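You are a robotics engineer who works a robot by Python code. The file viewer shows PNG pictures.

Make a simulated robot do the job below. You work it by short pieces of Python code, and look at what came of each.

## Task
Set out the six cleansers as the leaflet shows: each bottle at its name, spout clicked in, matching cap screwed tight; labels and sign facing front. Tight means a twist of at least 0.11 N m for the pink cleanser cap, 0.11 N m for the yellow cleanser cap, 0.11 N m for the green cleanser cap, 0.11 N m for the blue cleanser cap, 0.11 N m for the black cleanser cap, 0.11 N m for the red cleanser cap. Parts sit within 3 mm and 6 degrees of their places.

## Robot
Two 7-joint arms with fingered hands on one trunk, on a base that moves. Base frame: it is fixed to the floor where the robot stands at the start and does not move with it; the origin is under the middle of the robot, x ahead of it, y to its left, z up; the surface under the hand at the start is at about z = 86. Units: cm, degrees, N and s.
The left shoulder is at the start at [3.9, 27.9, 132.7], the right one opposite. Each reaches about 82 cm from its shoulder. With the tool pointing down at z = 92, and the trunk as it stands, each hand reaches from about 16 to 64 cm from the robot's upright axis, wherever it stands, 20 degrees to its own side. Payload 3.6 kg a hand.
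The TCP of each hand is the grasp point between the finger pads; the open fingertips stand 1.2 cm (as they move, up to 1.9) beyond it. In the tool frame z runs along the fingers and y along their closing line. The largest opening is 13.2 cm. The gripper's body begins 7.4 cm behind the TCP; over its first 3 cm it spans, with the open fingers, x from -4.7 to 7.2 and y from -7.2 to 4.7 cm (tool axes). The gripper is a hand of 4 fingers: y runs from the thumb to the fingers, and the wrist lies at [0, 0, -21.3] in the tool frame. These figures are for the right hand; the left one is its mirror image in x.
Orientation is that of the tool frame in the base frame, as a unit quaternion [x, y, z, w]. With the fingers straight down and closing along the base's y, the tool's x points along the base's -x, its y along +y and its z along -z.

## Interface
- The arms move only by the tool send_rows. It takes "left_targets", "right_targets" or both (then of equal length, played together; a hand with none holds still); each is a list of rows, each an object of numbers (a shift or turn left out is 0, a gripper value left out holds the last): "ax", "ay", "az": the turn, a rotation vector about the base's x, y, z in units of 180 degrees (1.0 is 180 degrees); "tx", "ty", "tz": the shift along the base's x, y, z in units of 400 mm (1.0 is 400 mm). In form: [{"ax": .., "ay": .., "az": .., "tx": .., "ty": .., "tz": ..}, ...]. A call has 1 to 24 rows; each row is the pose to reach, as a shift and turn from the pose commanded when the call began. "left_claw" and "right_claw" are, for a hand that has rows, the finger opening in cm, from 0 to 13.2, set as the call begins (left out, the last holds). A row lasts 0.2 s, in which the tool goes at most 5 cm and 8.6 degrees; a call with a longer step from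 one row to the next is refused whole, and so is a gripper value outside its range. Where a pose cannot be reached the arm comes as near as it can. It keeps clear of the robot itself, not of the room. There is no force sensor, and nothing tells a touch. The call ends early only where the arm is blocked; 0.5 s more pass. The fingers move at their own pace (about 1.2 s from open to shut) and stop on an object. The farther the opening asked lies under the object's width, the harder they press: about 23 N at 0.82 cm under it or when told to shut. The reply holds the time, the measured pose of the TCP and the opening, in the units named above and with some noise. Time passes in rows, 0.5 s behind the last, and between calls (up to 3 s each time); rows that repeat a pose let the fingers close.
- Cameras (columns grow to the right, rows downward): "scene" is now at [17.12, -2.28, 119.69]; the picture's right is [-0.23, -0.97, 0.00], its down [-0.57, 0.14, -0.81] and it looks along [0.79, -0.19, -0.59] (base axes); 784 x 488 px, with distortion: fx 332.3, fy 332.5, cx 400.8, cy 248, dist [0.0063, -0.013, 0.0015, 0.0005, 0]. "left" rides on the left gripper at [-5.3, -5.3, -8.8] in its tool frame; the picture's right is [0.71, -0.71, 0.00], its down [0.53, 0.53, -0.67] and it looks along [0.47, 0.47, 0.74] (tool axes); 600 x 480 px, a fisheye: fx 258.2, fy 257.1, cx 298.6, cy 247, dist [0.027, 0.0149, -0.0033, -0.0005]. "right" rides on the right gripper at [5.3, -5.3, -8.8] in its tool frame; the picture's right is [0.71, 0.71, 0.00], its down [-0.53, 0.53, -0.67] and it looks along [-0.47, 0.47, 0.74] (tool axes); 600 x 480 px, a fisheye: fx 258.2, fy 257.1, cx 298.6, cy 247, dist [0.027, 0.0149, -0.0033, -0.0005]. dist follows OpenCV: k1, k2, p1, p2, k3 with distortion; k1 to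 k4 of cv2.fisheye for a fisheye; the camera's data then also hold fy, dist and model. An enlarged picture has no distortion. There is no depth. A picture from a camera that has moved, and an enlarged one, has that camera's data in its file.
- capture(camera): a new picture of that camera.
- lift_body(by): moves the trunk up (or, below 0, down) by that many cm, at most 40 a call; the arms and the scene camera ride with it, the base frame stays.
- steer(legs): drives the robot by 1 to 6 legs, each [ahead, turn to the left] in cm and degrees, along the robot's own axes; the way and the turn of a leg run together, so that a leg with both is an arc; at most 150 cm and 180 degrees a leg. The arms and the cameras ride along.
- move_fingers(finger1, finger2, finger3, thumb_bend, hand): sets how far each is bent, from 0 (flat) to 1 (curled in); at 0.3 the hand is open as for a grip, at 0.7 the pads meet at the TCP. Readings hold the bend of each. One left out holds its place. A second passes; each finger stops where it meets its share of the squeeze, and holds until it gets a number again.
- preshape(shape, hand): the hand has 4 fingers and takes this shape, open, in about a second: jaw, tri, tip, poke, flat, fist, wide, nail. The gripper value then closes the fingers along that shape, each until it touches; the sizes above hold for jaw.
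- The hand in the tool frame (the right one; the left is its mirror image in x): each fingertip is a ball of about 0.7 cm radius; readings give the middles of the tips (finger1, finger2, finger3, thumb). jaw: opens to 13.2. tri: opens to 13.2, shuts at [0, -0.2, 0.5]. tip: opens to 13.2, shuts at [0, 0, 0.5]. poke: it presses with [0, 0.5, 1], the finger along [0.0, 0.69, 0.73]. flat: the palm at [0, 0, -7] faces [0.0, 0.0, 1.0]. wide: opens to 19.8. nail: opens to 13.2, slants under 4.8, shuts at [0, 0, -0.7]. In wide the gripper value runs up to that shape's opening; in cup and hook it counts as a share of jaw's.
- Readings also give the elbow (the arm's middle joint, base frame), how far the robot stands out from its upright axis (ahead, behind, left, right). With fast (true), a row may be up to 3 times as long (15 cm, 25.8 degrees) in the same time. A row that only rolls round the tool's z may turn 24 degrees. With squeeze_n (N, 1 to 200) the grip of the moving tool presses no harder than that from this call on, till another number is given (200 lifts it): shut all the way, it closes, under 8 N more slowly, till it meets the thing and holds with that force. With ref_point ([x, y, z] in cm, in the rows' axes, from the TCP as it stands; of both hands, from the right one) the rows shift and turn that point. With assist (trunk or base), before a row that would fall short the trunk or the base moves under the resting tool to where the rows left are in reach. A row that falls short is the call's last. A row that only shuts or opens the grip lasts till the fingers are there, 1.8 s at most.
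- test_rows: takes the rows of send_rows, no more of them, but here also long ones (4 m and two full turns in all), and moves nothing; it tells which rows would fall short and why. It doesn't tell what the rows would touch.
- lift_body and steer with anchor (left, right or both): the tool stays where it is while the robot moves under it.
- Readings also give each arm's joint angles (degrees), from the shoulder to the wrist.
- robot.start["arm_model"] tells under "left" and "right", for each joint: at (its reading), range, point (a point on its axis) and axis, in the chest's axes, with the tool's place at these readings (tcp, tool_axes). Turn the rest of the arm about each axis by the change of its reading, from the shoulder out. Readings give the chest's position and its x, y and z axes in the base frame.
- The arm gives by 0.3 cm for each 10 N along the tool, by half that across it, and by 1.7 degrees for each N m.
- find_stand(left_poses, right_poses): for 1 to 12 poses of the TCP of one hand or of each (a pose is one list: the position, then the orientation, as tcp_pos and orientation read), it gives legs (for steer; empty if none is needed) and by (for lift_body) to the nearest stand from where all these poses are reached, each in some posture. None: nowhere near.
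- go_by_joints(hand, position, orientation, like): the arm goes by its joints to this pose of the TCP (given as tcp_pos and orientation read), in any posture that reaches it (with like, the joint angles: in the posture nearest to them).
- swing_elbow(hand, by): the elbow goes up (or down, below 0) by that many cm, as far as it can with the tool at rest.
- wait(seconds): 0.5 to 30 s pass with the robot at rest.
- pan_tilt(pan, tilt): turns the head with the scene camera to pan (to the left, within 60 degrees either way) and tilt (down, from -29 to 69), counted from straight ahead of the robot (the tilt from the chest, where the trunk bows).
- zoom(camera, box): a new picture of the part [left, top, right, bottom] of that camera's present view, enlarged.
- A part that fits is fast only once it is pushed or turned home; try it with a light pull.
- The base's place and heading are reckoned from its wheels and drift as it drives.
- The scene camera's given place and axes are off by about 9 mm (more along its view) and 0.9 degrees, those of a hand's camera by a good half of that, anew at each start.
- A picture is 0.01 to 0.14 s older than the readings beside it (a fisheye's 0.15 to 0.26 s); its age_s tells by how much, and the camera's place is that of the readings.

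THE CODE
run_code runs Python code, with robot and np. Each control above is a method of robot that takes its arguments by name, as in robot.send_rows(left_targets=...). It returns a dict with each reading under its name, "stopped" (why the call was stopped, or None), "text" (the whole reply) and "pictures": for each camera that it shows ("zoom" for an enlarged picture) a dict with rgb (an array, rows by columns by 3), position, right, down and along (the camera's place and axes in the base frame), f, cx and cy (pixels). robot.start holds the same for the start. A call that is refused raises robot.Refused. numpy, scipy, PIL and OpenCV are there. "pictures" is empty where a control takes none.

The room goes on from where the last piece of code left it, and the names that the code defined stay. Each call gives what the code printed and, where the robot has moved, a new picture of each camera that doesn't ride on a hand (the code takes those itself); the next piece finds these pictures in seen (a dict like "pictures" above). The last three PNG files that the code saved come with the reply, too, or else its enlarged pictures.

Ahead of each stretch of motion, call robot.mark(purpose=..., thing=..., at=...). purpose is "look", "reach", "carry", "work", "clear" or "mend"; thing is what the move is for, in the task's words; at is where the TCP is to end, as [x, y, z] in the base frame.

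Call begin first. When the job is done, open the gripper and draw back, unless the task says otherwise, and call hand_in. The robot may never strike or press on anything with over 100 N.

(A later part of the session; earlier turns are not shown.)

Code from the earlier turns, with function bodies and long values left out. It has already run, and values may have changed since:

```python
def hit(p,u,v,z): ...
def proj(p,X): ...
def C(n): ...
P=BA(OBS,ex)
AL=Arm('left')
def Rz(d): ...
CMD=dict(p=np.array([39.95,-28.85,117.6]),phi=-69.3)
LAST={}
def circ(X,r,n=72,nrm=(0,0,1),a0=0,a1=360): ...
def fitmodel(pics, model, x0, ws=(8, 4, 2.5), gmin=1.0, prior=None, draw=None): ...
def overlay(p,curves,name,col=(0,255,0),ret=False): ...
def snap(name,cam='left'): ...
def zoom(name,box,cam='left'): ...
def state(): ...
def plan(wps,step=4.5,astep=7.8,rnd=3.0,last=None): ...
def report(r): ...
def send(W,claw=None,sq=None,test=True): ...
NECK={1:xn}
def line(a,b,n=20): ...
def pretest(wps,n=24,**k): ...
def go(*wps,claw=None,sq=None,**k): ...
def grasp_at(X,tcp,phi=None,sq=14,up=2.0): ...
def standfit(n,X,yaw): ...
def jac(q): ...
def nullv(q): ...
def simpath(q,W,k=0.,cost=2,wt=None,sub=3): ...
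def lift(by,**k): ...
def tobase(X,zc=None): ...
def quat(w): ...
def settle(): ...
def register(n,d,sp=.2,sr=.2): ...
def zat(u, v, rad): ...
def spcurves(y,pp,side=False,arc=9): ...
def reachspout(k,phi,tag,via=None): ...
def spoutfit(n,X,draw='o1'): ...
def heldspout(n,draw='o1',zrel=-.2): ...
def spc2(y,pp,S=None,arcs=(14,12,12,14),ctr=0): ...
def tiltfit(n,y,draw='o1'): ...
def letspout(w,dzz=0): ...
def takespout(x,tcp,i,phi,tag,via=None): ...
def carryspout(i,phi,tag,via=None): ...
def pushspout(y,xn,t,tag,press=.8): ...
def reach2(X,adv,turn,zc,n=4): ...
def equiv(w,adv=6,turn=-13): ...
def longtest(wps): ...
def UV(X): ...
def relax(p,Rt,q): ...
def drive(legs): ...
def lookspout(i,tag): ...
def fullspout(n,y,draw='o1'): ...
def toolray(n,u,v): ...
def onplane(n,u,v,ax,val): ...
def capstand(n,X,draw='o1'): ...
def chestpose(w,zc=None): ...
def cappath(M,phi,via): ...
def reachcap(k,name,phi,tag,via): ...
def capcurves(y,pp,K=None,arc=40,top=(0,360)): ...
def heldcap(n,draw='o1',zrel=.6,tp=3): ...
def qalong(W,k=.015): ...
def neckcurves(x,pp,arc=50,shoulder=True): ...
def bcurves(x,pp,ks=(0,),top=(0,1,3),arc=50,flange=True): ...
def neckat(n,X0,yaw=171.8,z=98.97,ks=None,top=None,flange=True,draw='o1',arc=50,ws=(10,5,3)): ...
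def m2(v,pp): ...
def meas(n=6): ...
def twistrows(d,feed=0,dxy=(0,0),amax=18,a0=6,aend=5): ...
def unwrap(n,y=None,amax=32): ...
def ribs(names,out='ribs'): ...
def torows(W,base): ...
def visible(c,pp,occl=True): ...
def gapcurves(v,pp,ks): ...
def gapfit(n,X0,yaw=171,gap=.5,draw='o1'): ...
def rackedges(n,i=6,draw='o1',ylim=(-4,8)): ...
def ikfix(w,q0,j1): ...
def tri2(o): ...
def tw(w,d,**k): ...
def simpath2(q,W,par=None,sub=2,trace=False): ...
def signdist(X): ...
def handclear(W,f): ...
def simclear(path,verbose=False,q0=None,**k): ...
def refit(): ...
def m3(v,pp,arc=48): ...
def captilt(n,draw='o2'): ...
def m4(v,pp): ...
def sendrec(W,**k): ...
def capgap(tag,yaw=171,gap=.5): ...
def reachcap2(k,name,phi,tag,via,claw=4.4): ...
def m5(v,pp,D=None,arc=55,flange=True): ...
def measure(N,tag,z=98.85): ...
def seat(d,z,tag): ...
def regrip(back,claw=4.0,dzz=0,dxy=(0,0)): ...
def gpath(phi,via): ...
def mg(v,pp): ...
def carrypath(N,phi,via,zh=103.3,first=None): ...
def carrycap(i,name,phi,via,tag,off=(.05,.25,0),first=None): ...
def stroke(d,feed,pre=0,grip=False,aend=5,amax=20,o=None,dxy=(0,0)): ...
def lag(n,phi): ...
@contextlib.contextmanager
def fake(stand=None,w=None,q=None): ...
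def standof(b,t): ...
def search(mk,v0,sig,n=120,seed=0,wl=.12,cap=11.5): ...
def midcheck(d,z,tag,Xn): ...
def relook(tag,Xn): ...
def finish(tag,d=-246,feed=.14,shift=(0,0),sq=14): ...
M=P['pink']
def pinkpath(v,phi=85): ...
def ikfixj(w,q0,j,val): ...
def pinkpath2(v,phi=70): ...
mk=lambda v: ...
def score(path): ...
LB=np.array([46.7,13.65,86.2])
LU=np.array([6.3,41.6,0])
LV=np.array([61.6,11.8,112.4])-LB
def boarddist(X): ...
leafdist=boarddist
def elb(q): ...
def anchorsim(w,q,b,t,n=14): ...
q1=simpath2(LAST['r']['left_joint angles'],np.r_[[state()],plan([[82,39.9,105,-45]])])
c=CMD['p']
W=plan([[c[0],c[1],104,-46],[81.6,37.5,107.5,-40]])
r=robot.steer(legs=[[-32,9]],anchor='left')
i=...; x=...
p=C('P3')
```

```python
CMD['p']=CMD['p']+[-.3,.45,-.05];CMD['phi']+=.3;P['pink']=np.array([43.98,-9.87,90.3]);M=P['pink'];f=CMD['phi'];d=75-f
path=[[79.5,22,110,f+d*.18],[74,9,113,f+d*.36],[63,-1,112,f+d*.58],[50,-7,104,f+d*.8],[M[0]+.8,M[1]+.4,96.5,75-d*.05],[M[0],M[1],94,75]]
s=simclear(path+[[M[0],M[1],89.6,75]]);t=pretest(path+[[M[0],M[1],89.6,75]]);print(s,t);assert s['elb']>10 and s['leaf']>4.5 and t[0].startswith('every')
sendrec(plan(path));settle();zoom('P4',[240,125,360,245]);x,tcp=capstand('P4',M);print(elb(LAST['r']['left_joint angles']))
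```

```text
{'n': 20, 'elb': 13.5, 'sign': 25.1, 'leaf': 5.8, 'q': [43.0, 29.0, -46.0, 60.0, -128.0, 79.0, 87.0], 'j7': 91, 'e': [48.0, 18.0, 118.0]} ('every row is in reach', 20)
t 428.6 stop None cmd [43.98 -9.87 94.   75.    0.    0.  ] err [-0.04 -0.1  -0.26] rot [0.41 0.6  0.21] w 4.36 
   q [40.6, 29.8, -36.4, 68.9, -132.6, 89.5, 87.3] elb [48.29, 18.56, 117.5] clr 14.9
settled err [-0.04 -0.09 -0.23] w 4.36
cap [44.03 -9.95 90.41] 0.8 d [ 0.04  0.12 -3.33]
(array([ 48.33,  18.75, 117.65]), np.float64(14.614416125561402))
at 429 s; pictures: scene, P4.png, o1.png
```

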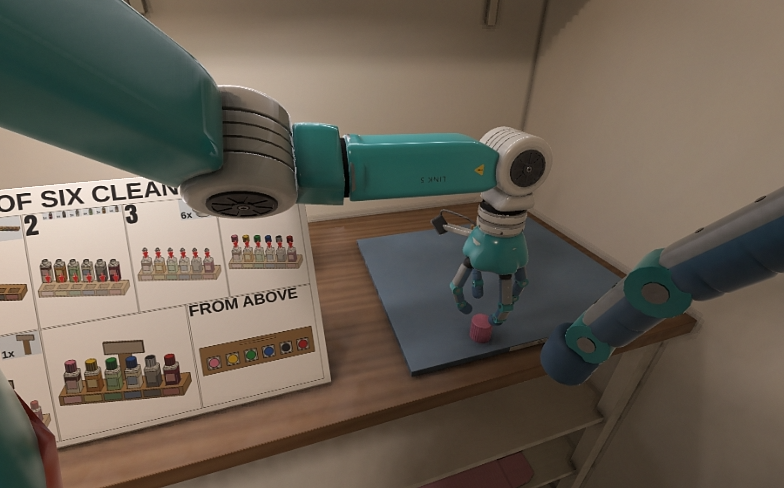

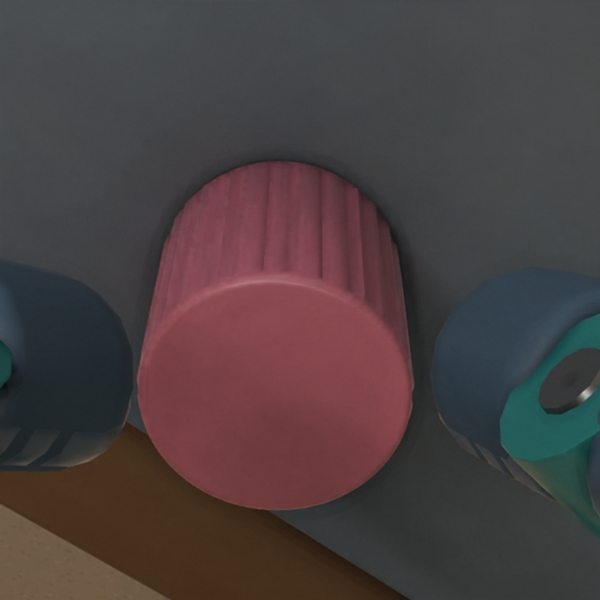

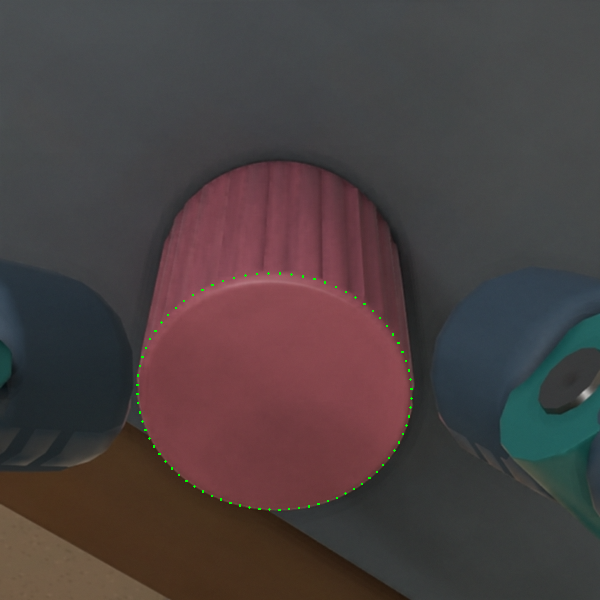

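```python
grasp_at(x-[0,0,.62],tcp,sq=12,up=2.5);zoom('P5',[235,165,365,305]);y=captilt('P5')
N=NECK[1]+[.0,-.05,0]
for phi in (215,222):
  for via in ([[51,-7,105,.14],[65,-2,112,.3],[76,10,113,.52],[81,30,109,.8]],[[51,-7,106,.14],[64,-1,114,.3],[76,12,114,.52],[81,30,109,.8]]):
    path=carrypath(N,phi,via);print(phi,simclear(path),pretest(path))
```

```text
t 430.1 stop None cmd [44.03 -9.85 89.92 75.    0.    0.  ] err [-0.04 -0.05 -0.1 ] rot [0.43 0.76 0.05] w 4.36 
   q [39.9, 27.2, -38.1, 61.8, -133.8, 83.3, 84.6] elb [47.0, 18.48, 116.54] clr 15.5
t 431.6 stop None cmd [44.03 -9.85 89.92 75.    0.    0.  ] err [ 0.07 -0.11 -0.02] rot [0.34 0.69 0.14] w 2.83 
   q [40.0, 27.2, -38.1, 61.6, -133.8, 83.3, 84.5] elb [46.93, 18.35, 116.77] clr 15.5
[[-2.07, 0.02, 0.34], [-0.03, 2.03, 0.48], [1.83, -0.01, 0.45], [-0.01, -1.87, 0.47]]
P5 cap [ 44.15 -10.03  90.49  -0.66   1.51] 0.89 bottom [ 44.07 -10.06  87.41] tcp [ 44.06 -10.09  89.81]
215 {'n': 23, 'elb': 13.0, 'sign': 24.1, 'leaf': 4.1, 'q': [-40.0, 103.0, -27.0, 62.0, -32.0, 48.0, 134.0], 'j7': 141, 'e': [60.0, 48.0, 142.0]} ('every row is in reach', 23)
215 {'n': 23, 'elb': 13.1, 'sign': 25.3, 'leaf': 4.1, 'q': [-35.0, 104.0, -34.0, 62.0, -29.0, 48.0, 133.0], 'j7': 140, 'e': [60.0, 48.0, 142.0]} ('every row is in reach', 23)
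222 {'n': 23, 'elb': 13.0, 'sign': 24.2, 'leaf': 4.1, 'q': [-40.0, 103.0, -26.0, 62.0, -33.0, 48.0, 142.0], 'j7': 146, 'e': [60.0, 48.0, 142.0]} ('every row is in reach', 23)
222 {'n': 23, 'elb': 13.1, 'sign': 25.3, 'leaf': 4.1, 'q': [-36.0, 104.0, -32.0, 62.0, -30.0, 48.0, 140.0], 'j7': 145, 'e': [60.0, 48.0, 142.0]} ('every row is in reach', 23)
at 432 s; pictures: scene, P5.png, o2.png
```

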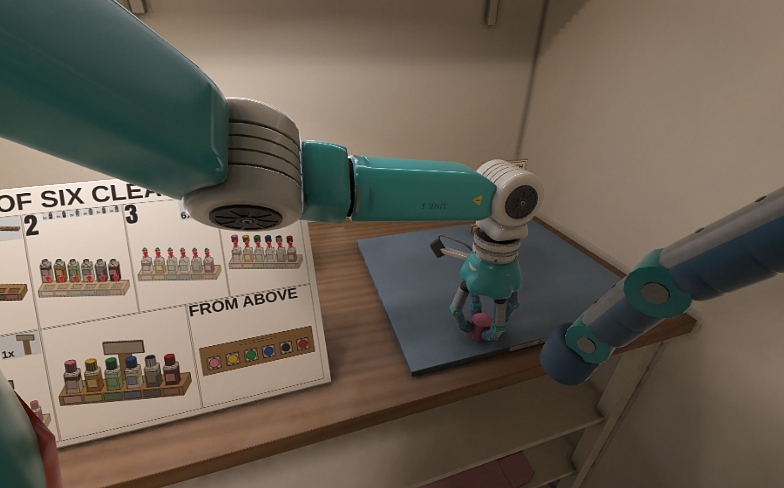

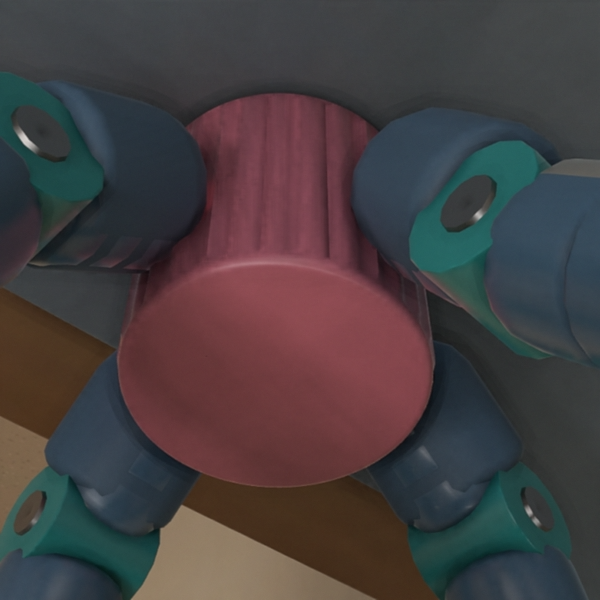

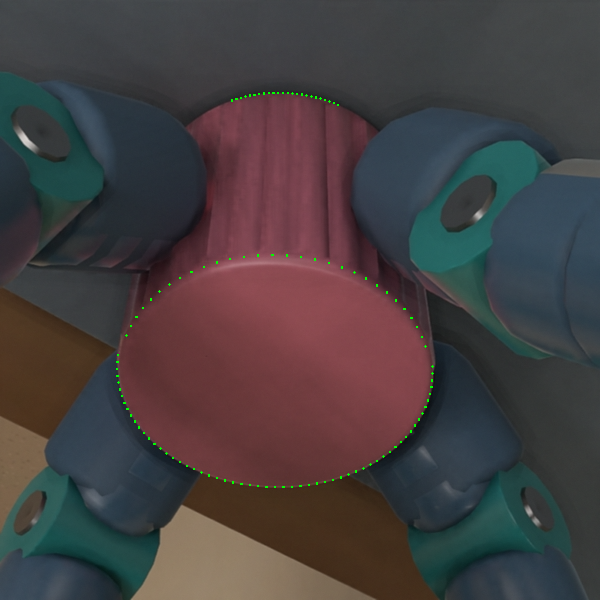

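```python
def score(path):
    W=np.r_[[state()],plan(path)];Q=simpath2(LAST['r']['left_joint angles'],W,trace=True);c=min(elb(q)[1] for q in Q)
    pen=max(0,Q[:,3].max()-140)+max(0,-156-Q[:,4].min())*.5+max(0,Q[:,5].max()-110)*.5+max(0,Q[:,1].max()-74)*.3+max(0,4-handclear(W,leafdist))+max(0,np.abs(Q[4:,6]).max()-164)*.3
    return c,pen,len(W)-1
def mk(v):
    v=np.array(v);v[:,2]=np.maximum(v[:,2],[94,96,105.5,105.5]);return carrypath(N,220,v.tolist(),first=[CMD['p'][0]+.3,CMD['p'][1],93])
v0=[[52,-7,99,.1],[68,-3,105,.26],[77,10,107,.48],[81,30,107,.78]];print(simclear(mk(v0)))
v=search(mk,v0,np.array([2,2,2,.04]),n=200,wl=.25,cap=11);print(v.round(2),score(mk(v)));print(simclear(mk(v),True),pretest(mk(v)))
```

```text
{'n': 23, 'elb': 11.2, 'sign': 20.7, 'leaf': 4.1, 'q': [-48.0, 86.0, 11.0, 61.0, -69.0, 62.0, 153.0], 'j7': 153, 'e': [58.0, 54.0, 137.0]}
[[ 44.12  -4.26  88.5    0.09]
 [ 62.78  -6.27 104.46   0.33]
 [ 72.1    5.55 106.64   0.49]
 [ 78.63  26.88 104.56   0.75]] (np.float64(11.038883920297451), np.float64(3.8241954586495734), 22)
[ 44. -10.  92.  76.] [  40.   29.  -38.   66. -133.   86.   87.] [ 48.  19. 117.] 14.7
[44. -7. 94. 83.] [  36.   33.  -37.   78. -133.   90.   98.] [ 50.  22. 117.] 13.5
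[46. -5. 95. 90.] [  33.   37.  -35.   85. -131.   92.  106.] [ 52.  24. 117.] 12.4
[49. -5. 97. 97.] [  34.   41.  -32.   83. -129.   93.  109.] [ 53.  24. 118.] 11.7
[ 53.  -5.  99. 105.] [  36.   43.  -30.   79. -126.   94.  111.] [ 54.  24. 120.] 11.0
[ 57.  -6. 101. 112.] [  39.   46.  -28.   74. -124.   95.  112.] [ 55.  23. 122.] 11.3
[ 61.  -6. 103. 119.] [  42.   48.  -27.   67. -123.   95.  113.] [ 56.  22. 124.] 12.3
[ 64.  -4. 105. 126.] [  42.   52.  -25.   66. -121.   96.  117.] [ 57.  24. 125.] 13.0
[ 67.  -1. 105. 133.] [  37.   57.  -23.   69. -118.   96.  121.] [ 59.  27. 125.] 13.4
[ 70.   3. 106. 140.] [  33.   62.  -20.   71. -115.   95.  125.] [ 60.  30. 126.] 14.1
[ 72.   6. 107. 147.] [  28.   66.  -18.   72. -112.   94.  129.] [ 61.  33. 127.] 14.8
[ 74.  10. 106. 155.] [  20.   71.  -14.   76. -108.   91.  135.] [ 61.  37. 128.] 15.5
[ 75.  15. 106. 162.] [  11.   76.  -10.   78. -104.   88.  140.] [ 61.  40. 129.] 16.3
[ 76.  19. 106. 170.] [  2.  80.  -6.  79. -99.  84. 144.] [ 61.  43. 131.] 17.1
[ 77.  23. 106. 177.] [ -9.  83.  -2.  79. -95.  79. 147.] [ 61.  46. 133.] 17.9
[ 79.  27. 106. 185.] [-19.  86.   4.  78. -90.  75. 150.] [ 60.  48. 134.] 18.4
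[ 80.  31. 106. 192.] [-30.  87.  10.  77. -86.  72. 151.] [ 60.  50. 136.] 18.8
[ 81.  36. 106. 200.] [-39.  86.  16.  74. -84.  70. 153.] [ 59.  52. 136.] 19.0
[ 82.  40. 106. 207.] [-45.  84.  21.  70. -82.  69. 153.] [ 58.  54. 136.] 19.0
[ 83.  44. 105. 214.] [-49.  83.  23.  66. -80.  69. 153.] [ 57.  55. 136.] 18.9
[ 83.  46. 105. 218.] [-48.  82.  21.  63. -79.  69. 154.] [ 57.  55. 136.] 18.2
[ 83.  46. 103. 220.] [-45.  81.  18.  61. -79.  68. 155.] [ 57.  55. 135.] 17.2
{'n': 22, 'elb': 11.0, 'sign': 20.0, 'leaf': 4.1, 'q': [-45.0, 81.0, 18.0, 61.0, -79.0, 68.0, 155.0], 'j7': 155, 'e': [57.0, 55.0, 135.0]} ('every row is in reach', 22)
at 432 s; pictures: scene
```

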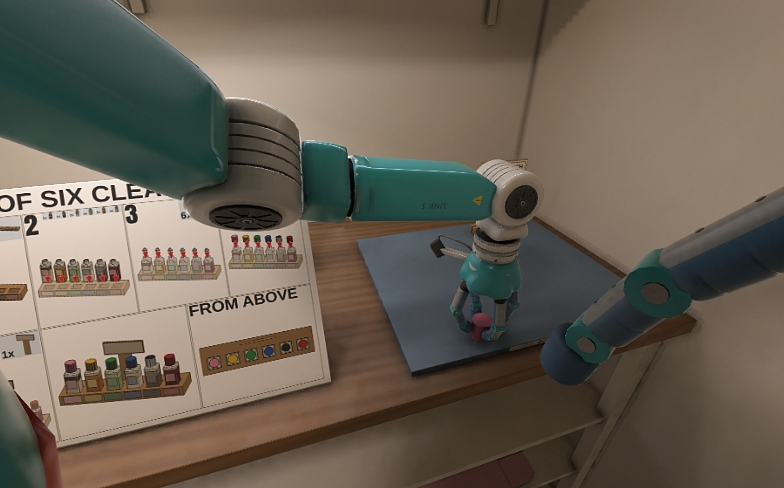

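```python
Xn,y,tcp,d=carrycap(1,'pink',222,[[52,-7,99,.1],[68,-3,105,.26],[77,10,107,.48],[81,30,107,.78]],'P6',off=(0,-.05,0),first=[CMD['p'][0]+.3,CMD['p'][1],93])
```

```text
{'n': 23, 'elb': 11.2, 'sign': 20.8, 'leaf': 4.1, 'q': [-48.0, 86.0, 11.0, 61.0, -70.0, 62.0, 155.0], 'j7': 155, 'e': [58.0, 54.0, 137.0]} ('every row is in reach', 23)
t 436.6 stop None cmd [ 82.97  45.89 103.3  222.     0.     0.  ] err [ 0.03  0.14 -0.4 ] rot [-0.72 -0.03  0.09] w 2.84 
   q [-28.8, 61.9, 43.8, 62.6, -115.8, 90.7, 153.6] elb [55.29, 54.26, 125.07] clr 12.3
settled err [ 0.04  0.11 -0.36] w 2.84
P6a cap [ 83.03  45.91 103.59  -0.18   0.23] 0.83 bottom [ 83.02  45.9  100.51] tcp [ 83.05  45.91 102.96]
neck [ 83.03  45.68 171.86] 0.57 free z [ 82.99  45.7   98.95 171.87] 0.64 neck-cap [ 0.01 -0.21]
at 437 s; pictures: scene, o2.png, P6b.png, o1.png
```

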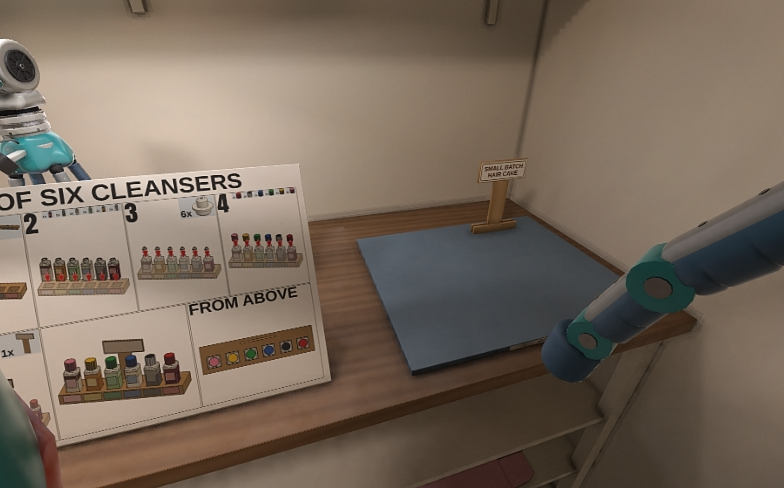

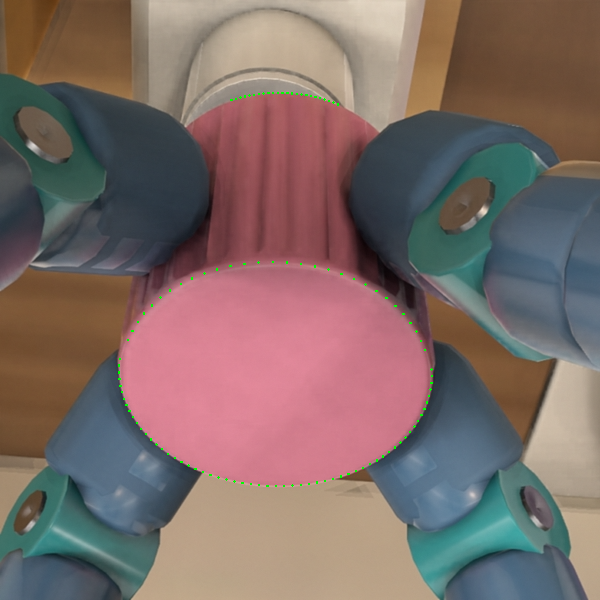

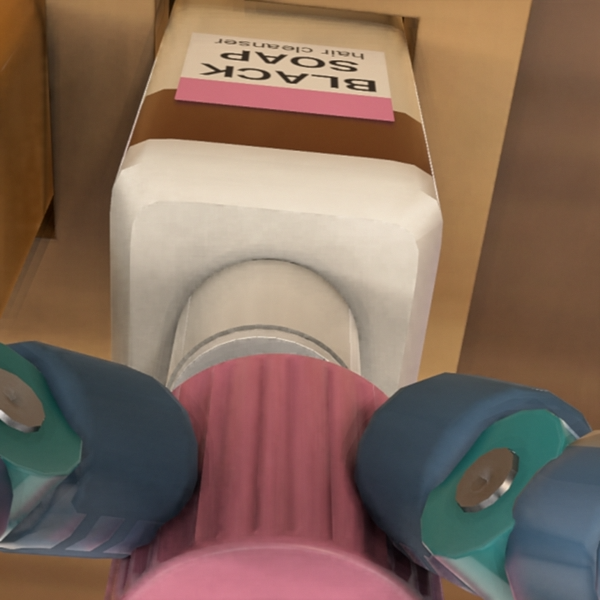

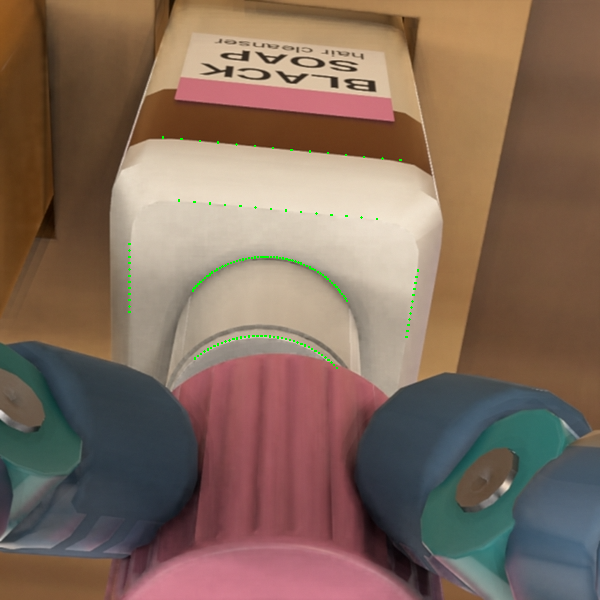

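```python
def seat(d,z,tag):
    w=state();w[:2]+=d;w1=w.copy();w1[2]-=.3;w2=w.copy();w2[2]=z+1.1;w[2]=z
    go(w1,w2,w,last=.15,rnd=.3,step=2.2);settle();return capgap(tag,yaw=171.8,gap=.74)
v,y,tcp=seat([-.01,-.2],100.68,'P7')
```

```text
t 438.4 stop None cmd [ 82.96  45.69 100.68 222.     0.     0.  ] err [-0.02 -0.05 -0.23] rot [-0.47 -0.06  0.09] w 2.81 
   q [-26.4, 60.8, 40.8, 60.1, -117.0, 87.9, 152.6] elb [55.1, 53.44, 124.35] clr 10.8
settled err [-0.02 -0.07 -0.21] w 2.8
P7 cap [ 83.05  45.49 101.11   0.02   0.55] 0.9 bottom [83.02 45.49 98.03] tcp [ 83.08  45.5  100.49]
P7 gap fit [ 83.06  45.49 171.74   0.75   3.12] 0.98
at 439 s; pictures: scene, P7.png, o2.png, o1.png
```

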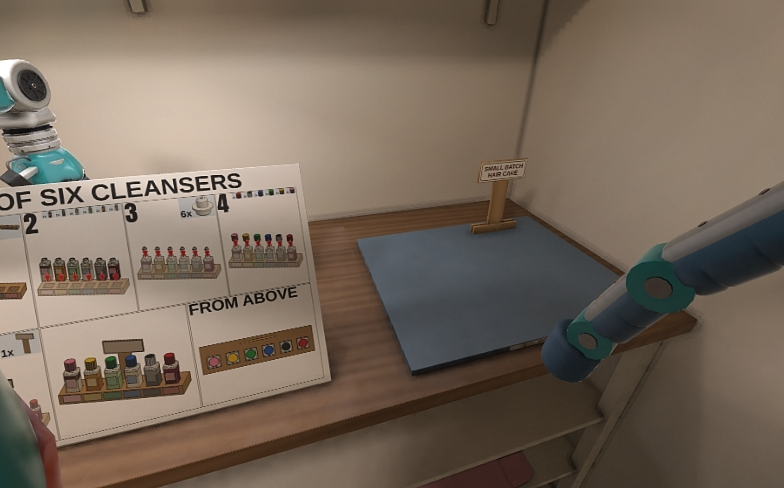

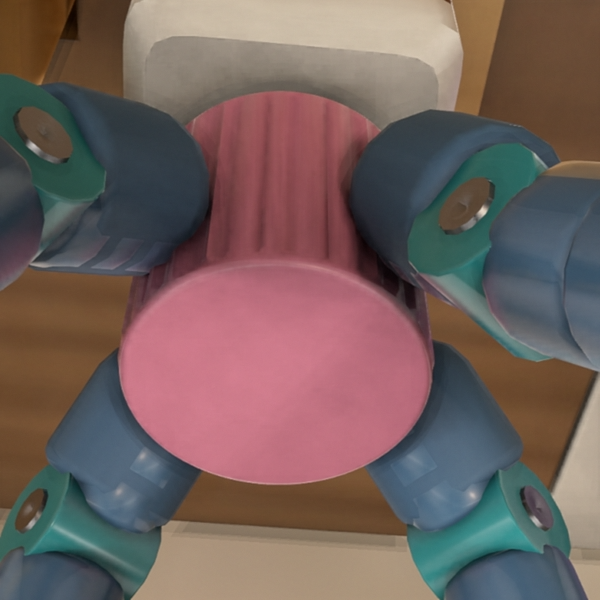

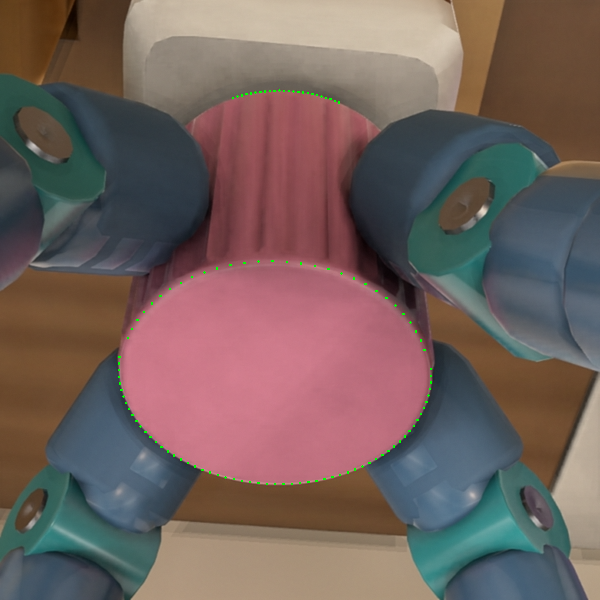

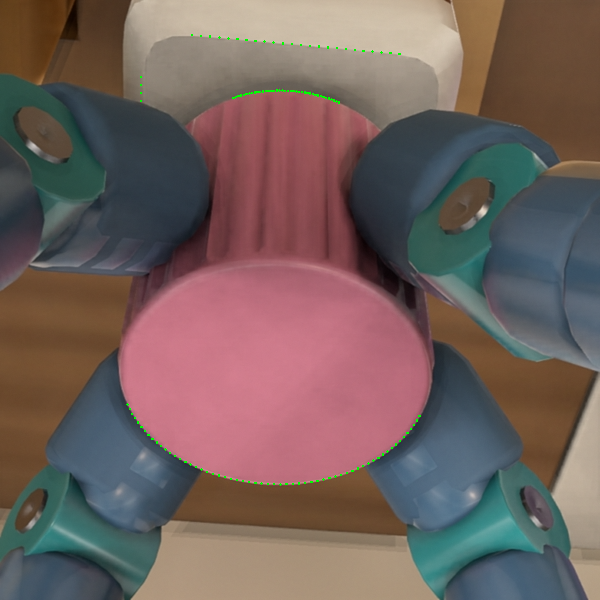

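```python
robot.mark(purpose='work',thing='pink cleanser cap',at=[83.0,45.6,100.0])
stroke(-316,.28,pre=.14);v,y,tcp=capgap('P8',yaw=169.5,gap=.46)
```

```text
t 443.2 stop None cmd [ 82.96  45.69 100.26 -94.     0.     0.  ] err [ 0.01 -0.05 -0.08] rot [-0.1  -0.4   0.44] w 2.8 
   q [-35.0, 70.4, 24.8, 59.6, -97.1, 74.8, -159.2] elb [56.3, 54.53, 129.3] clr 13.2
P8 cap [ 82.95  45.56 100.85   0.69  -0.47] 0.92 bottom [82.97 45.59 97.77] tcp [ 83.    45.61 100.18]
P8 gap fit [ 83.01  45.62 168.46   0.44   3.13] 0.96
at 443 s; pictures: scene, P8.png, o2.png, o1.png
```

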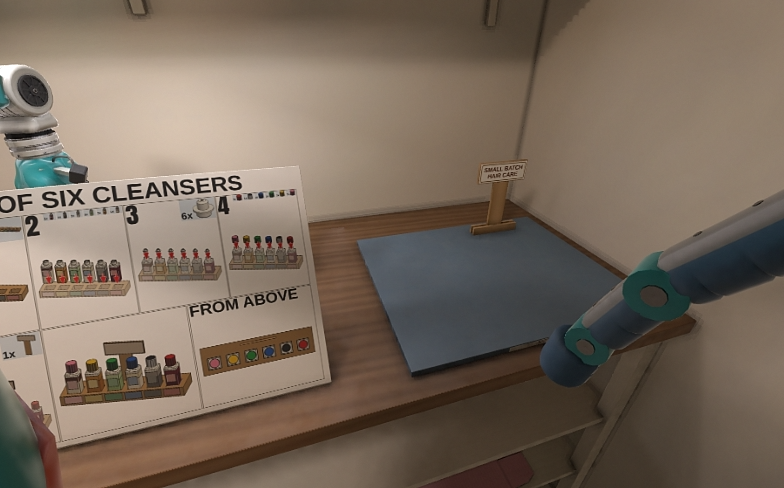

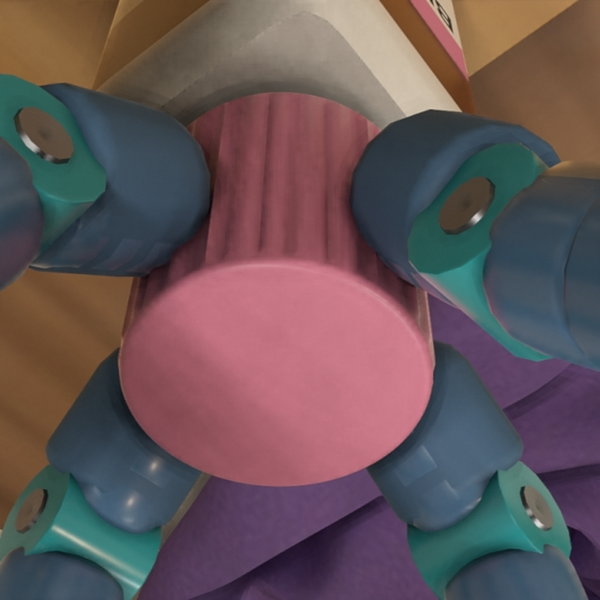

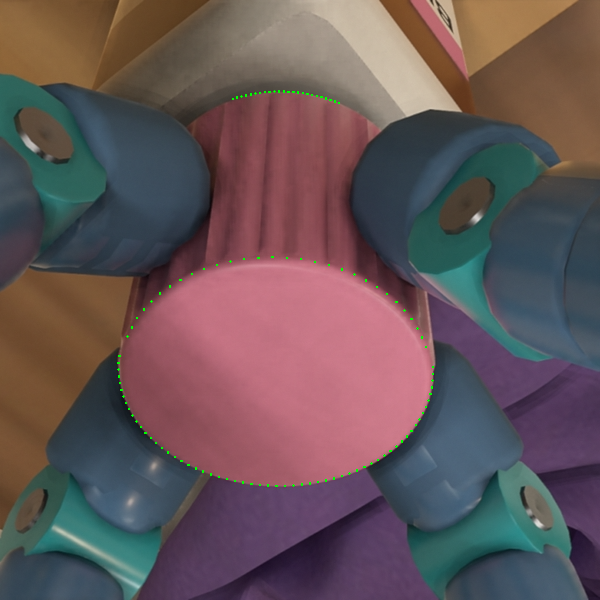

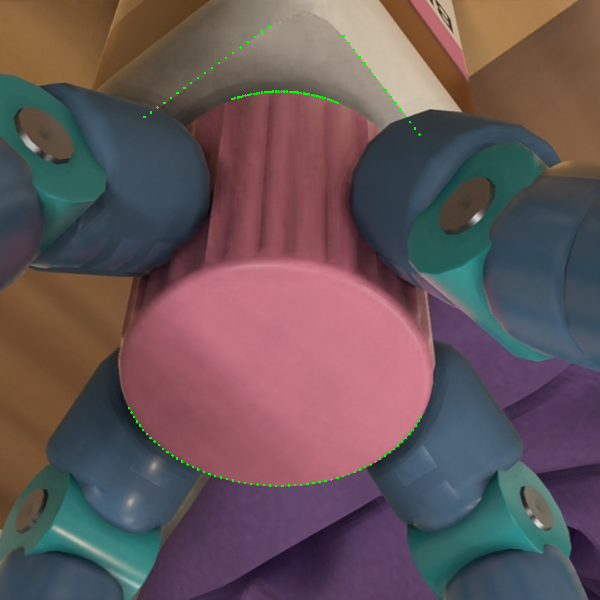

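```python
regrip(266,claw=4.25,dzz=-.1);v,y,tcp=capgap('P9',yaw=170,gap=.45)
```

```text
predicted elbow clearance 13.2
t 447.5 stop None cmd [ 82.96  45.69 100.16 172.     0.     0.  ] err [ 0.03 -0.04 -0.  ] rot [-0.44  0.26  0.43] w 4.23 
   q [-28.1, 63.0, 36.2, 58.9, -112.0, 84.6, 103.7] elb [55.3, 53.59, 125.33] clr 11.2
P9 cap [ 82.88  45.61 100.89  -0.23  -0.7 ] 0.95 bottom [82.92 45.6  97.81] tcp [ 83.02  45.54 100.19]
P9 gap fit [ 82.94  45.54 171.36   0.44   3.15] 0.99
at 448 s; pictures: scene, P9.png, o2.png, o1.png
```

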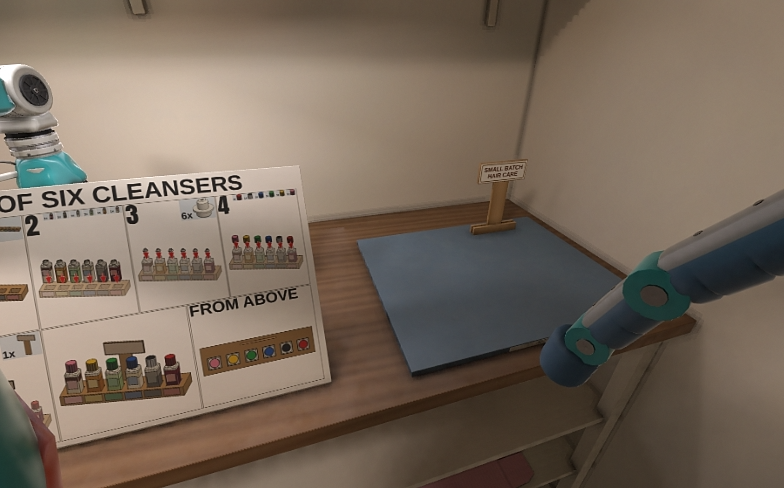

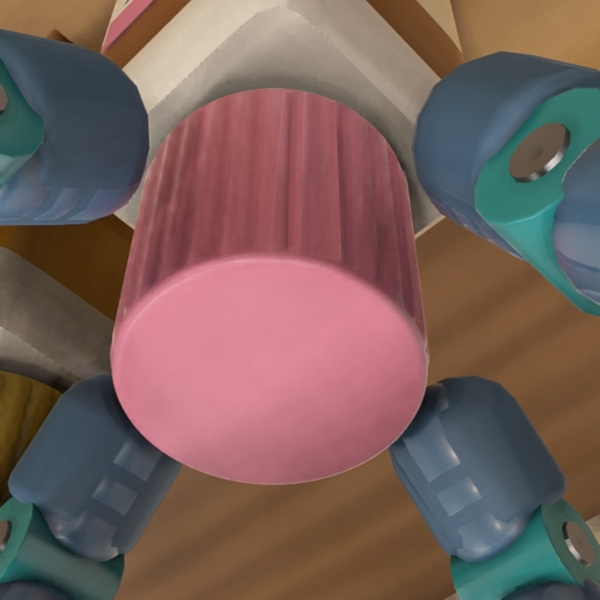

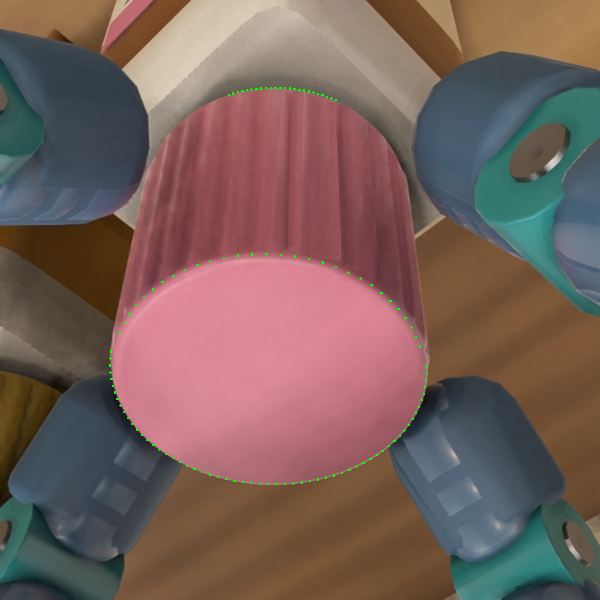

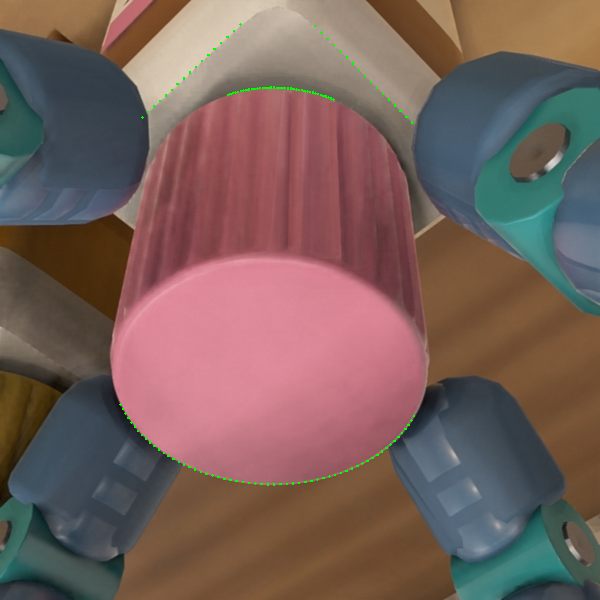

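```python
v=finish('P10',d=-258,feed=.17,shift=(-.04,.02),sq=14)
```

```text
t 452.2 stop None cmd [ 82.92  45.71  99.99 -86.     0.     0.  ] err [-0.03 -0.13 -0.16] rot [-0.4  -0.26  0.62] w 2.74 
   q [-34.6, 70.5, 24.4, 59.0, -96.7, 74.6, -151.2] elb [56.45, 54.62, 129.23] clr 13.0
lag 0.65
t 453.1 stop None cmd [ 82.92  45.71  99.99 -95.     0.     0.  ] err [-0.08 -0.11 -0.18] rot [-0.35 -0.63  0.95] w 2.8 
   q [-35.1, 70.6, 24.1, 59.5, -96.3, 73.9, -159.5] elb [56.64, 54.49, 129.07] clr 12.9
P10b cap [ 82.85  45.59 100.63  -0.51  -0.06] 0.9 bottom [82.85 45.56 97.55] tcp [82.98 45.49 99.84]
P10b gap fit [ 82.88  45.6  169.44   0.24   3.13] 0.96
lag 1.01
at 453 s; pictures: scene, o1.png, pair.png, ribs.png
```

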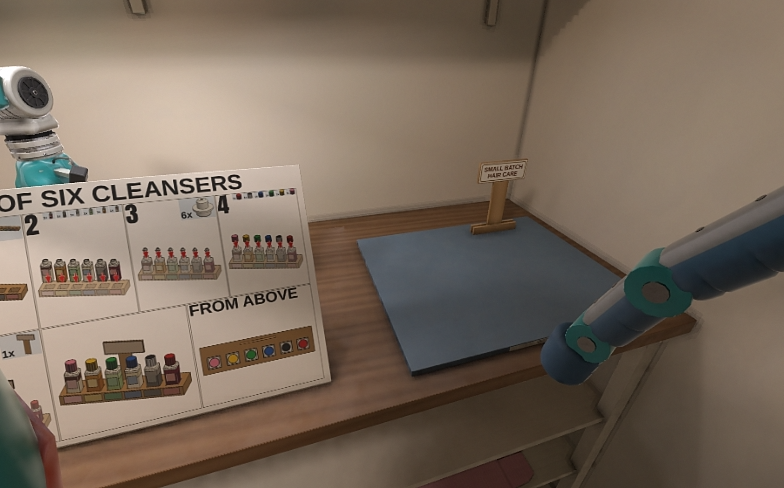

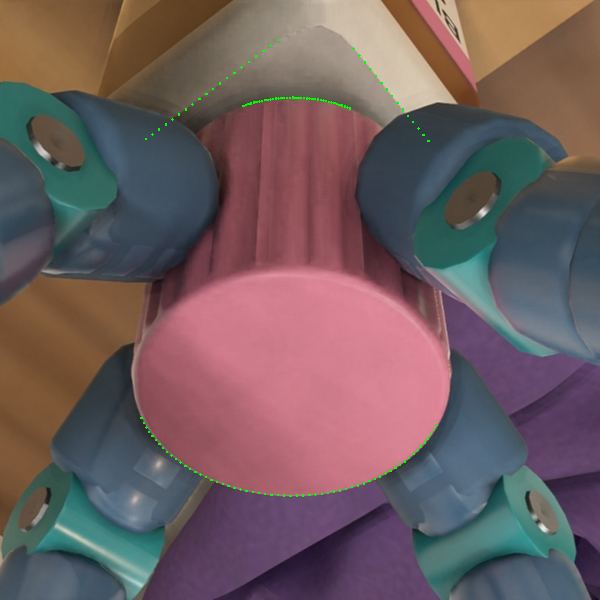

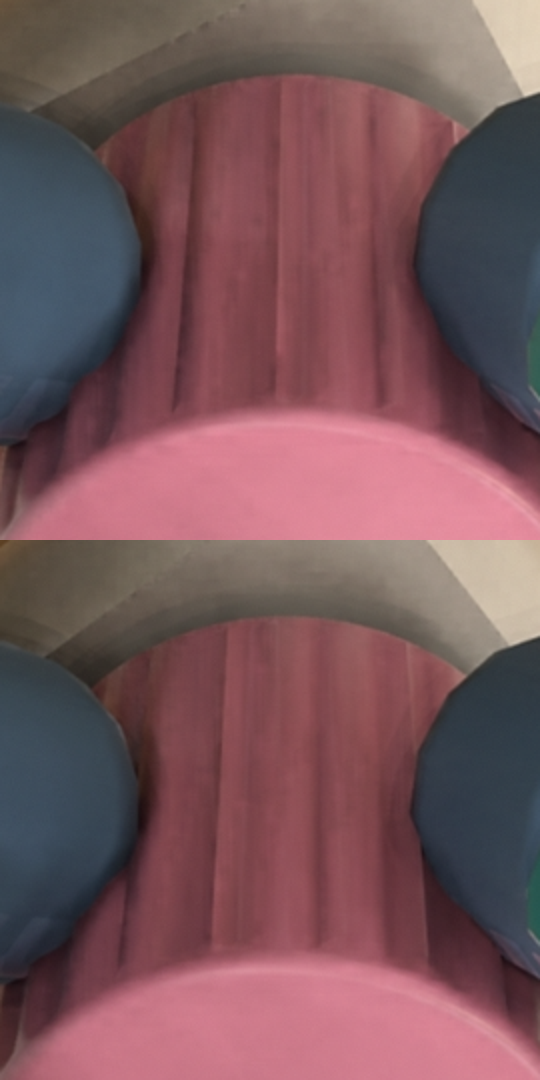

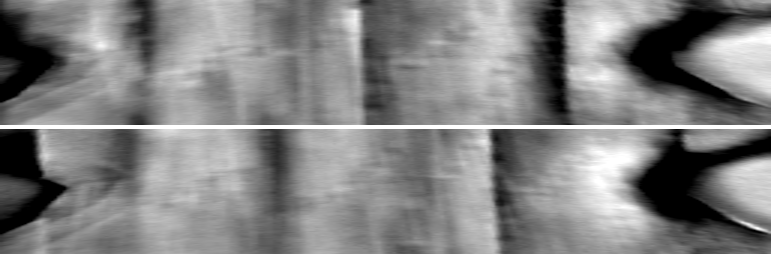

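```python
c=CMD['p'];path=[[c[0],c[1],104.5,-92],[82.6,38,108,-62],[81.8,30,108.5,-25]];print(simclear(path),pretest(path))
robot.mark(purpose='clear',thing='pink cleanser cap',at=[81.8,30,108.5])
sendrec(np.r_[[state()],plan(path)],claw=4.35);settle();snap('Q0');p=C('Q0');uv=proj(p,[85.6,29.4,89.7]);print(uv);zoom('Q1',[uv[0]-50,uv[1]-50,uv[0]+50,uv[1]+50])
```

```text
{'n': 12, 'elb': 13.8, 'sign': 50.7, 'leaf': 7.3, 'q': [-22.0, 89.0, 8.0, 71.0, -86.0, 77.0, -69.0], 'j7': 160, 'e': [60.0, 48.0, 136.0]} ('every row is in reach', 12)
t 457.6 stop None cmd [ 81.8  30.  108.5 -25.    0.    0. ] err [ 0.09 -0.21 -0.02] rot [ 0.26 -0.41  0.4 ] w 4.3 
   q [-20.8, 82.4, 15.8, 71.4, -94.8, 84.0, -67.9] elb [60.02, 48.53, 132.99] clr 19.5
settled err [ 0.09 -0.21 -0.03] w 4.3
[266.25 112.03]
at 458 s; pictures: scene, Q0.png, Q1.png
```

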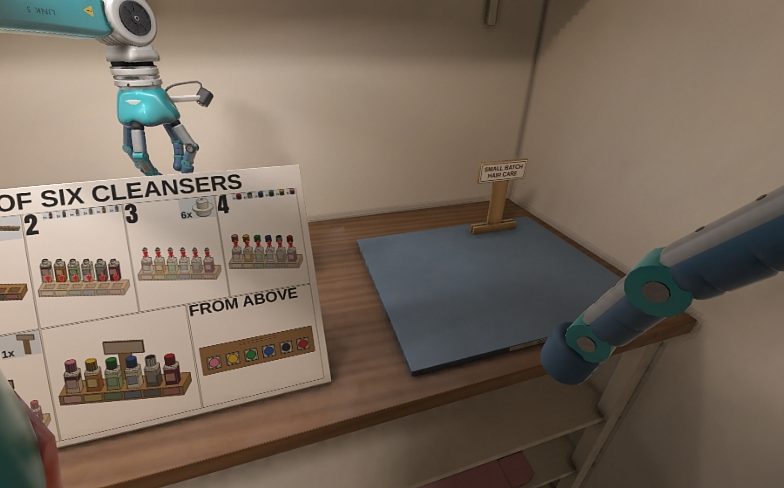

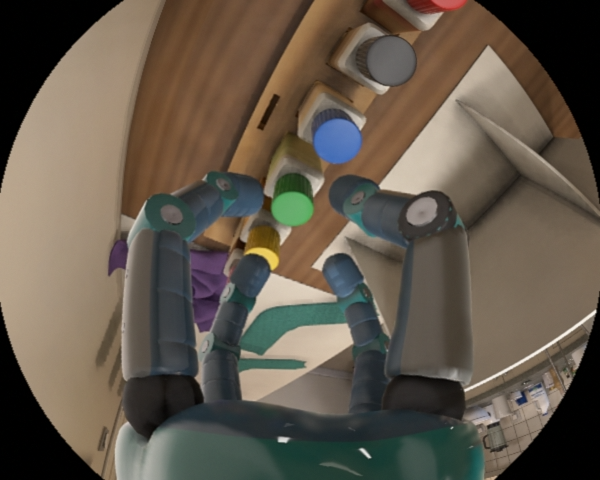

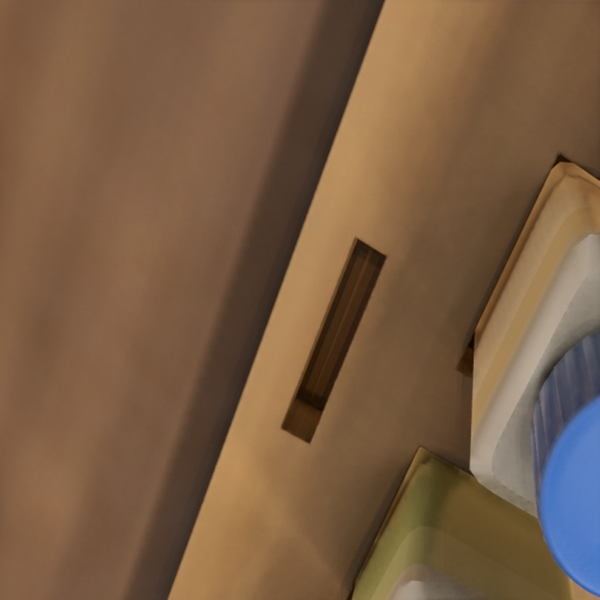

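```python
p=C('Q1');zr=89.62
cn=np.array([hit(p,*uv,zr) for uv in ((357,237),(387,256),(310,443),(281,428))]);print(cn,cn.mean(0),[round(np.linalg.norm(cn[k]-cn[(k+1)%4]),2) for k in range(4)])
def slotc(v,pp,L=None):
    X=np.array([v[0],v[1],v[5]]);R=Rz(v[2]).as_matrix();a,b=v[3]/2,v[4]/2
    return [line(X+R@s,X+R@e,n) for s,e,n in (([a,-b+.1,0],[a,b-.1,0],30),([-a,-b+.1,0],[-a,b-.1,0],30),([-a+.1,b,0],[a-.1,b,0],8),([-a+.1,-b,0],[a-.1,-b,0],8))]
v,i=fitmodel([p],lambda v,pp:slotc(np.r_[v,zr],pp),[*cn.mean(0)[:2],-8.2,.6,4.05],ws=(5,3,2),gmin=.3,draw='o1');print(v,i)
for dep in (1.5,2,2.3,2.6,3): print(dep,proj(p,cn[2]-[0,0,dep]),proj(p,cn[3]-[0,0,dep]))
x0,y0,h0=LAST['r']['robot x, y, heading'];re=np.array(LAST['r']['right_elbow']);rt=np.array(LAST['r']['right_tcp_pos']);print(re,rt)
def ride(X,st): return Rz(st[2]-h0).apply(np.array(X)-[x0,y0,0])+[st[0],st[1],0]
for b_,t_ in ((32,-9),(28,-9),(26,-9),(28,-7)):
    st=standof(b_,t_)
    with fake(st):
        q,e=ikfixj(np.r_[72.2,-35.3,102.6,37,0,0],[15,60,-10,70,-115,85,20],4,-118);q2,e2=ikfixj(np.r_[85.6,29.6,102.6,37,0,0],[-50,50,60,60,-110,85,-50],4,-112)
        print(b_,t_,np.round(st,1),UV([st[0],st[1],0]).round(1),'relb',UV(ride(re,st)).round(1),'rhand',UV(ride(rt,st)).round(1),'sign',q.round(),round(e,2),round(elb(q)[1],1),'slot',q2.round(),round(elb(q2)[1],1))
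```

```text
[[85.42 27.27 89.62]
 [84.74 27.37 89.62]
 [85.33 31.51 89.62]
 [86.04 31.43 89.62]] [85.38 29.39 89.62] [np.float64(0.69), np.float64(4.18), np.float64(0.71), np.float64(4.21)]
[85.38 29.4  -8.14  0.67  4.19] 0.93
1.5 [317.43 424.04] [289.71 409.52]
2 [319.76 418.06] [292.45 403.7 ]
2.3 [321.14 414.56] [294.06 400.29]
2.6 [322.49 411.11] [295.64 396.93]
3 [324.25 406.6 ] [297.71 392.53]
[ -7.09  -0.65 157.51] [ 12.71   7.5  116.52]
32 -9 [ 10.1   0.1 -82.5] [10.   1.7  0. ] relb [ -0.6 -30.4 157.5] rhand [ 19.2 -22.2 116.5] sign [  24.   60.  -14.   74. -118.   93.   29.] 0.0 22.1 slot [ -53.   48.   64.   54. -112.   86.  -55.] 13.8
28 -9 [  9.3   4.  -82.5] [8.6 5.4 0. ] relb [ -2.  -26.6 157.5] rhand [ 17.8 -18.5 116.5] sign [  34.   58.  -21.   61. -118.   91.   25.] 0.0 22.8 slot [ -52.   49.   62.   59. -112.   87.  -48.] 13.5
26 -9 [  8.9   5.9 -82.5] [7.9 7.3 0. ] relb [ -2.7 -24.8 157.5] rhand [ 17.1 -16.6 116.5] sign [  40.   56.  -25.   53. -118.   89.   22.] 0.0 23.5 slot [ -51.   50.   60.   61. -112.   87.  -45.] 13.4
28 -7 [  9.8   4.1 -80.5] [9.  5.6 0. ] relb [ -0.4 -26.8 157.5] rhand [ 19.1 -18.  116.5] sign [  38.   56.  -25.   59. -118.   90.   25.] 0.0 22.8 slot [ -51.   49.   60.   62. -112.   87.  -46.] 13.4
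at 458 s; pictures: o1.png
```

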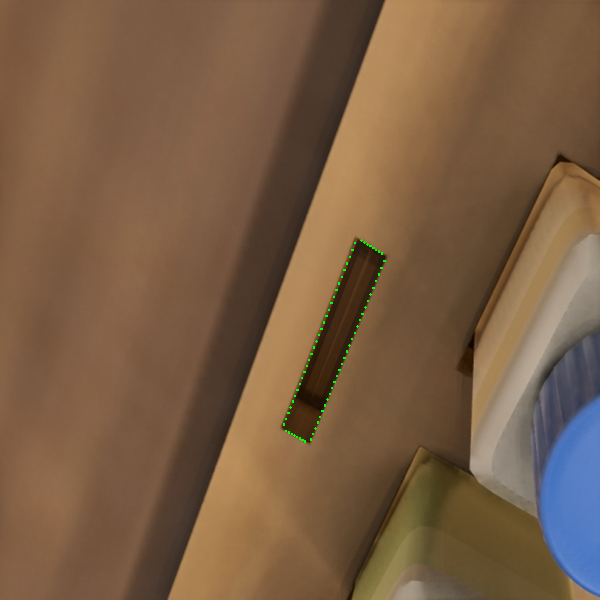

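```python
SLOT=np.array([85.38,29.40,89.62]);st=standof(28,-9)
def unride(X,st): return Rz(h0-st[2]).apply(np.array(X)-[st[0],st[1],0])+[x0,y0,0]
for HB in ([75,-27,110],[74,-30,110.5],[73,-33,111]):
    HD=unride(HB,st);path=[[*HD,46]];s=simclear(path);W=np.r_[[state()],plan(path)];q=simpath2(LAST['r']['left_joint angles'],W);c=[];hc=[]
    for k in np.linspace(0,1,15):
        sk=standof(28*k,-9*k)
        with fake(sk): c.append(elb(q)[1]);hc.append(np.r_[ride(HD,sk),46-9*k])
    print(HD.round(1),s,pretest(path),'ride elbow',round(min(c),1),'hand',handclear(np.array(hc),leafdist),handclear(np.array(hc),signdist))
```

```text
[ 73.2  11.  110. ] {'n': 11, 'elb': 18.7, 'sign': 35.6, 'leaf': 6.2, 'q': [21.0, 78.0, -16.0, 80.0, -101.0, 92.0, 29.0], 'j7': 66, 'e': [62.0, 38.0, 131.0]} ('every row is in reach', 11) ride elbow 18.6 hand 6.2 2.0
[ 72.7   7.9 110.5] {'n': 11, 'elb': 18.1, 'sign': 32.8, 'leaf': 6.4, 'q': [28.0, 74.0, -20.0, 76.0, -104.0, 94.0, 29.0], 'j7': 66, 'e': [62.0, 35.0, 130.0]} ('every row is in reach', 11) ride elbow 17.9 hand 6.4 1.8
[ 72.2   4.8 111. ] {'n': 11, 'elb': 17.8, 'sign': 29.9, 'leaf': 7.1, 'q': [35.0, 70.0, -23.0, 71.0, -107.0, 96.0, 29.0], 'j7': 66, 'e': [61.0, 32.0, 130.0]} ('every row is in reach', 11) ride elbow 17.6 hand 7.4 2.1
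at 458 s; pictures: scene
```

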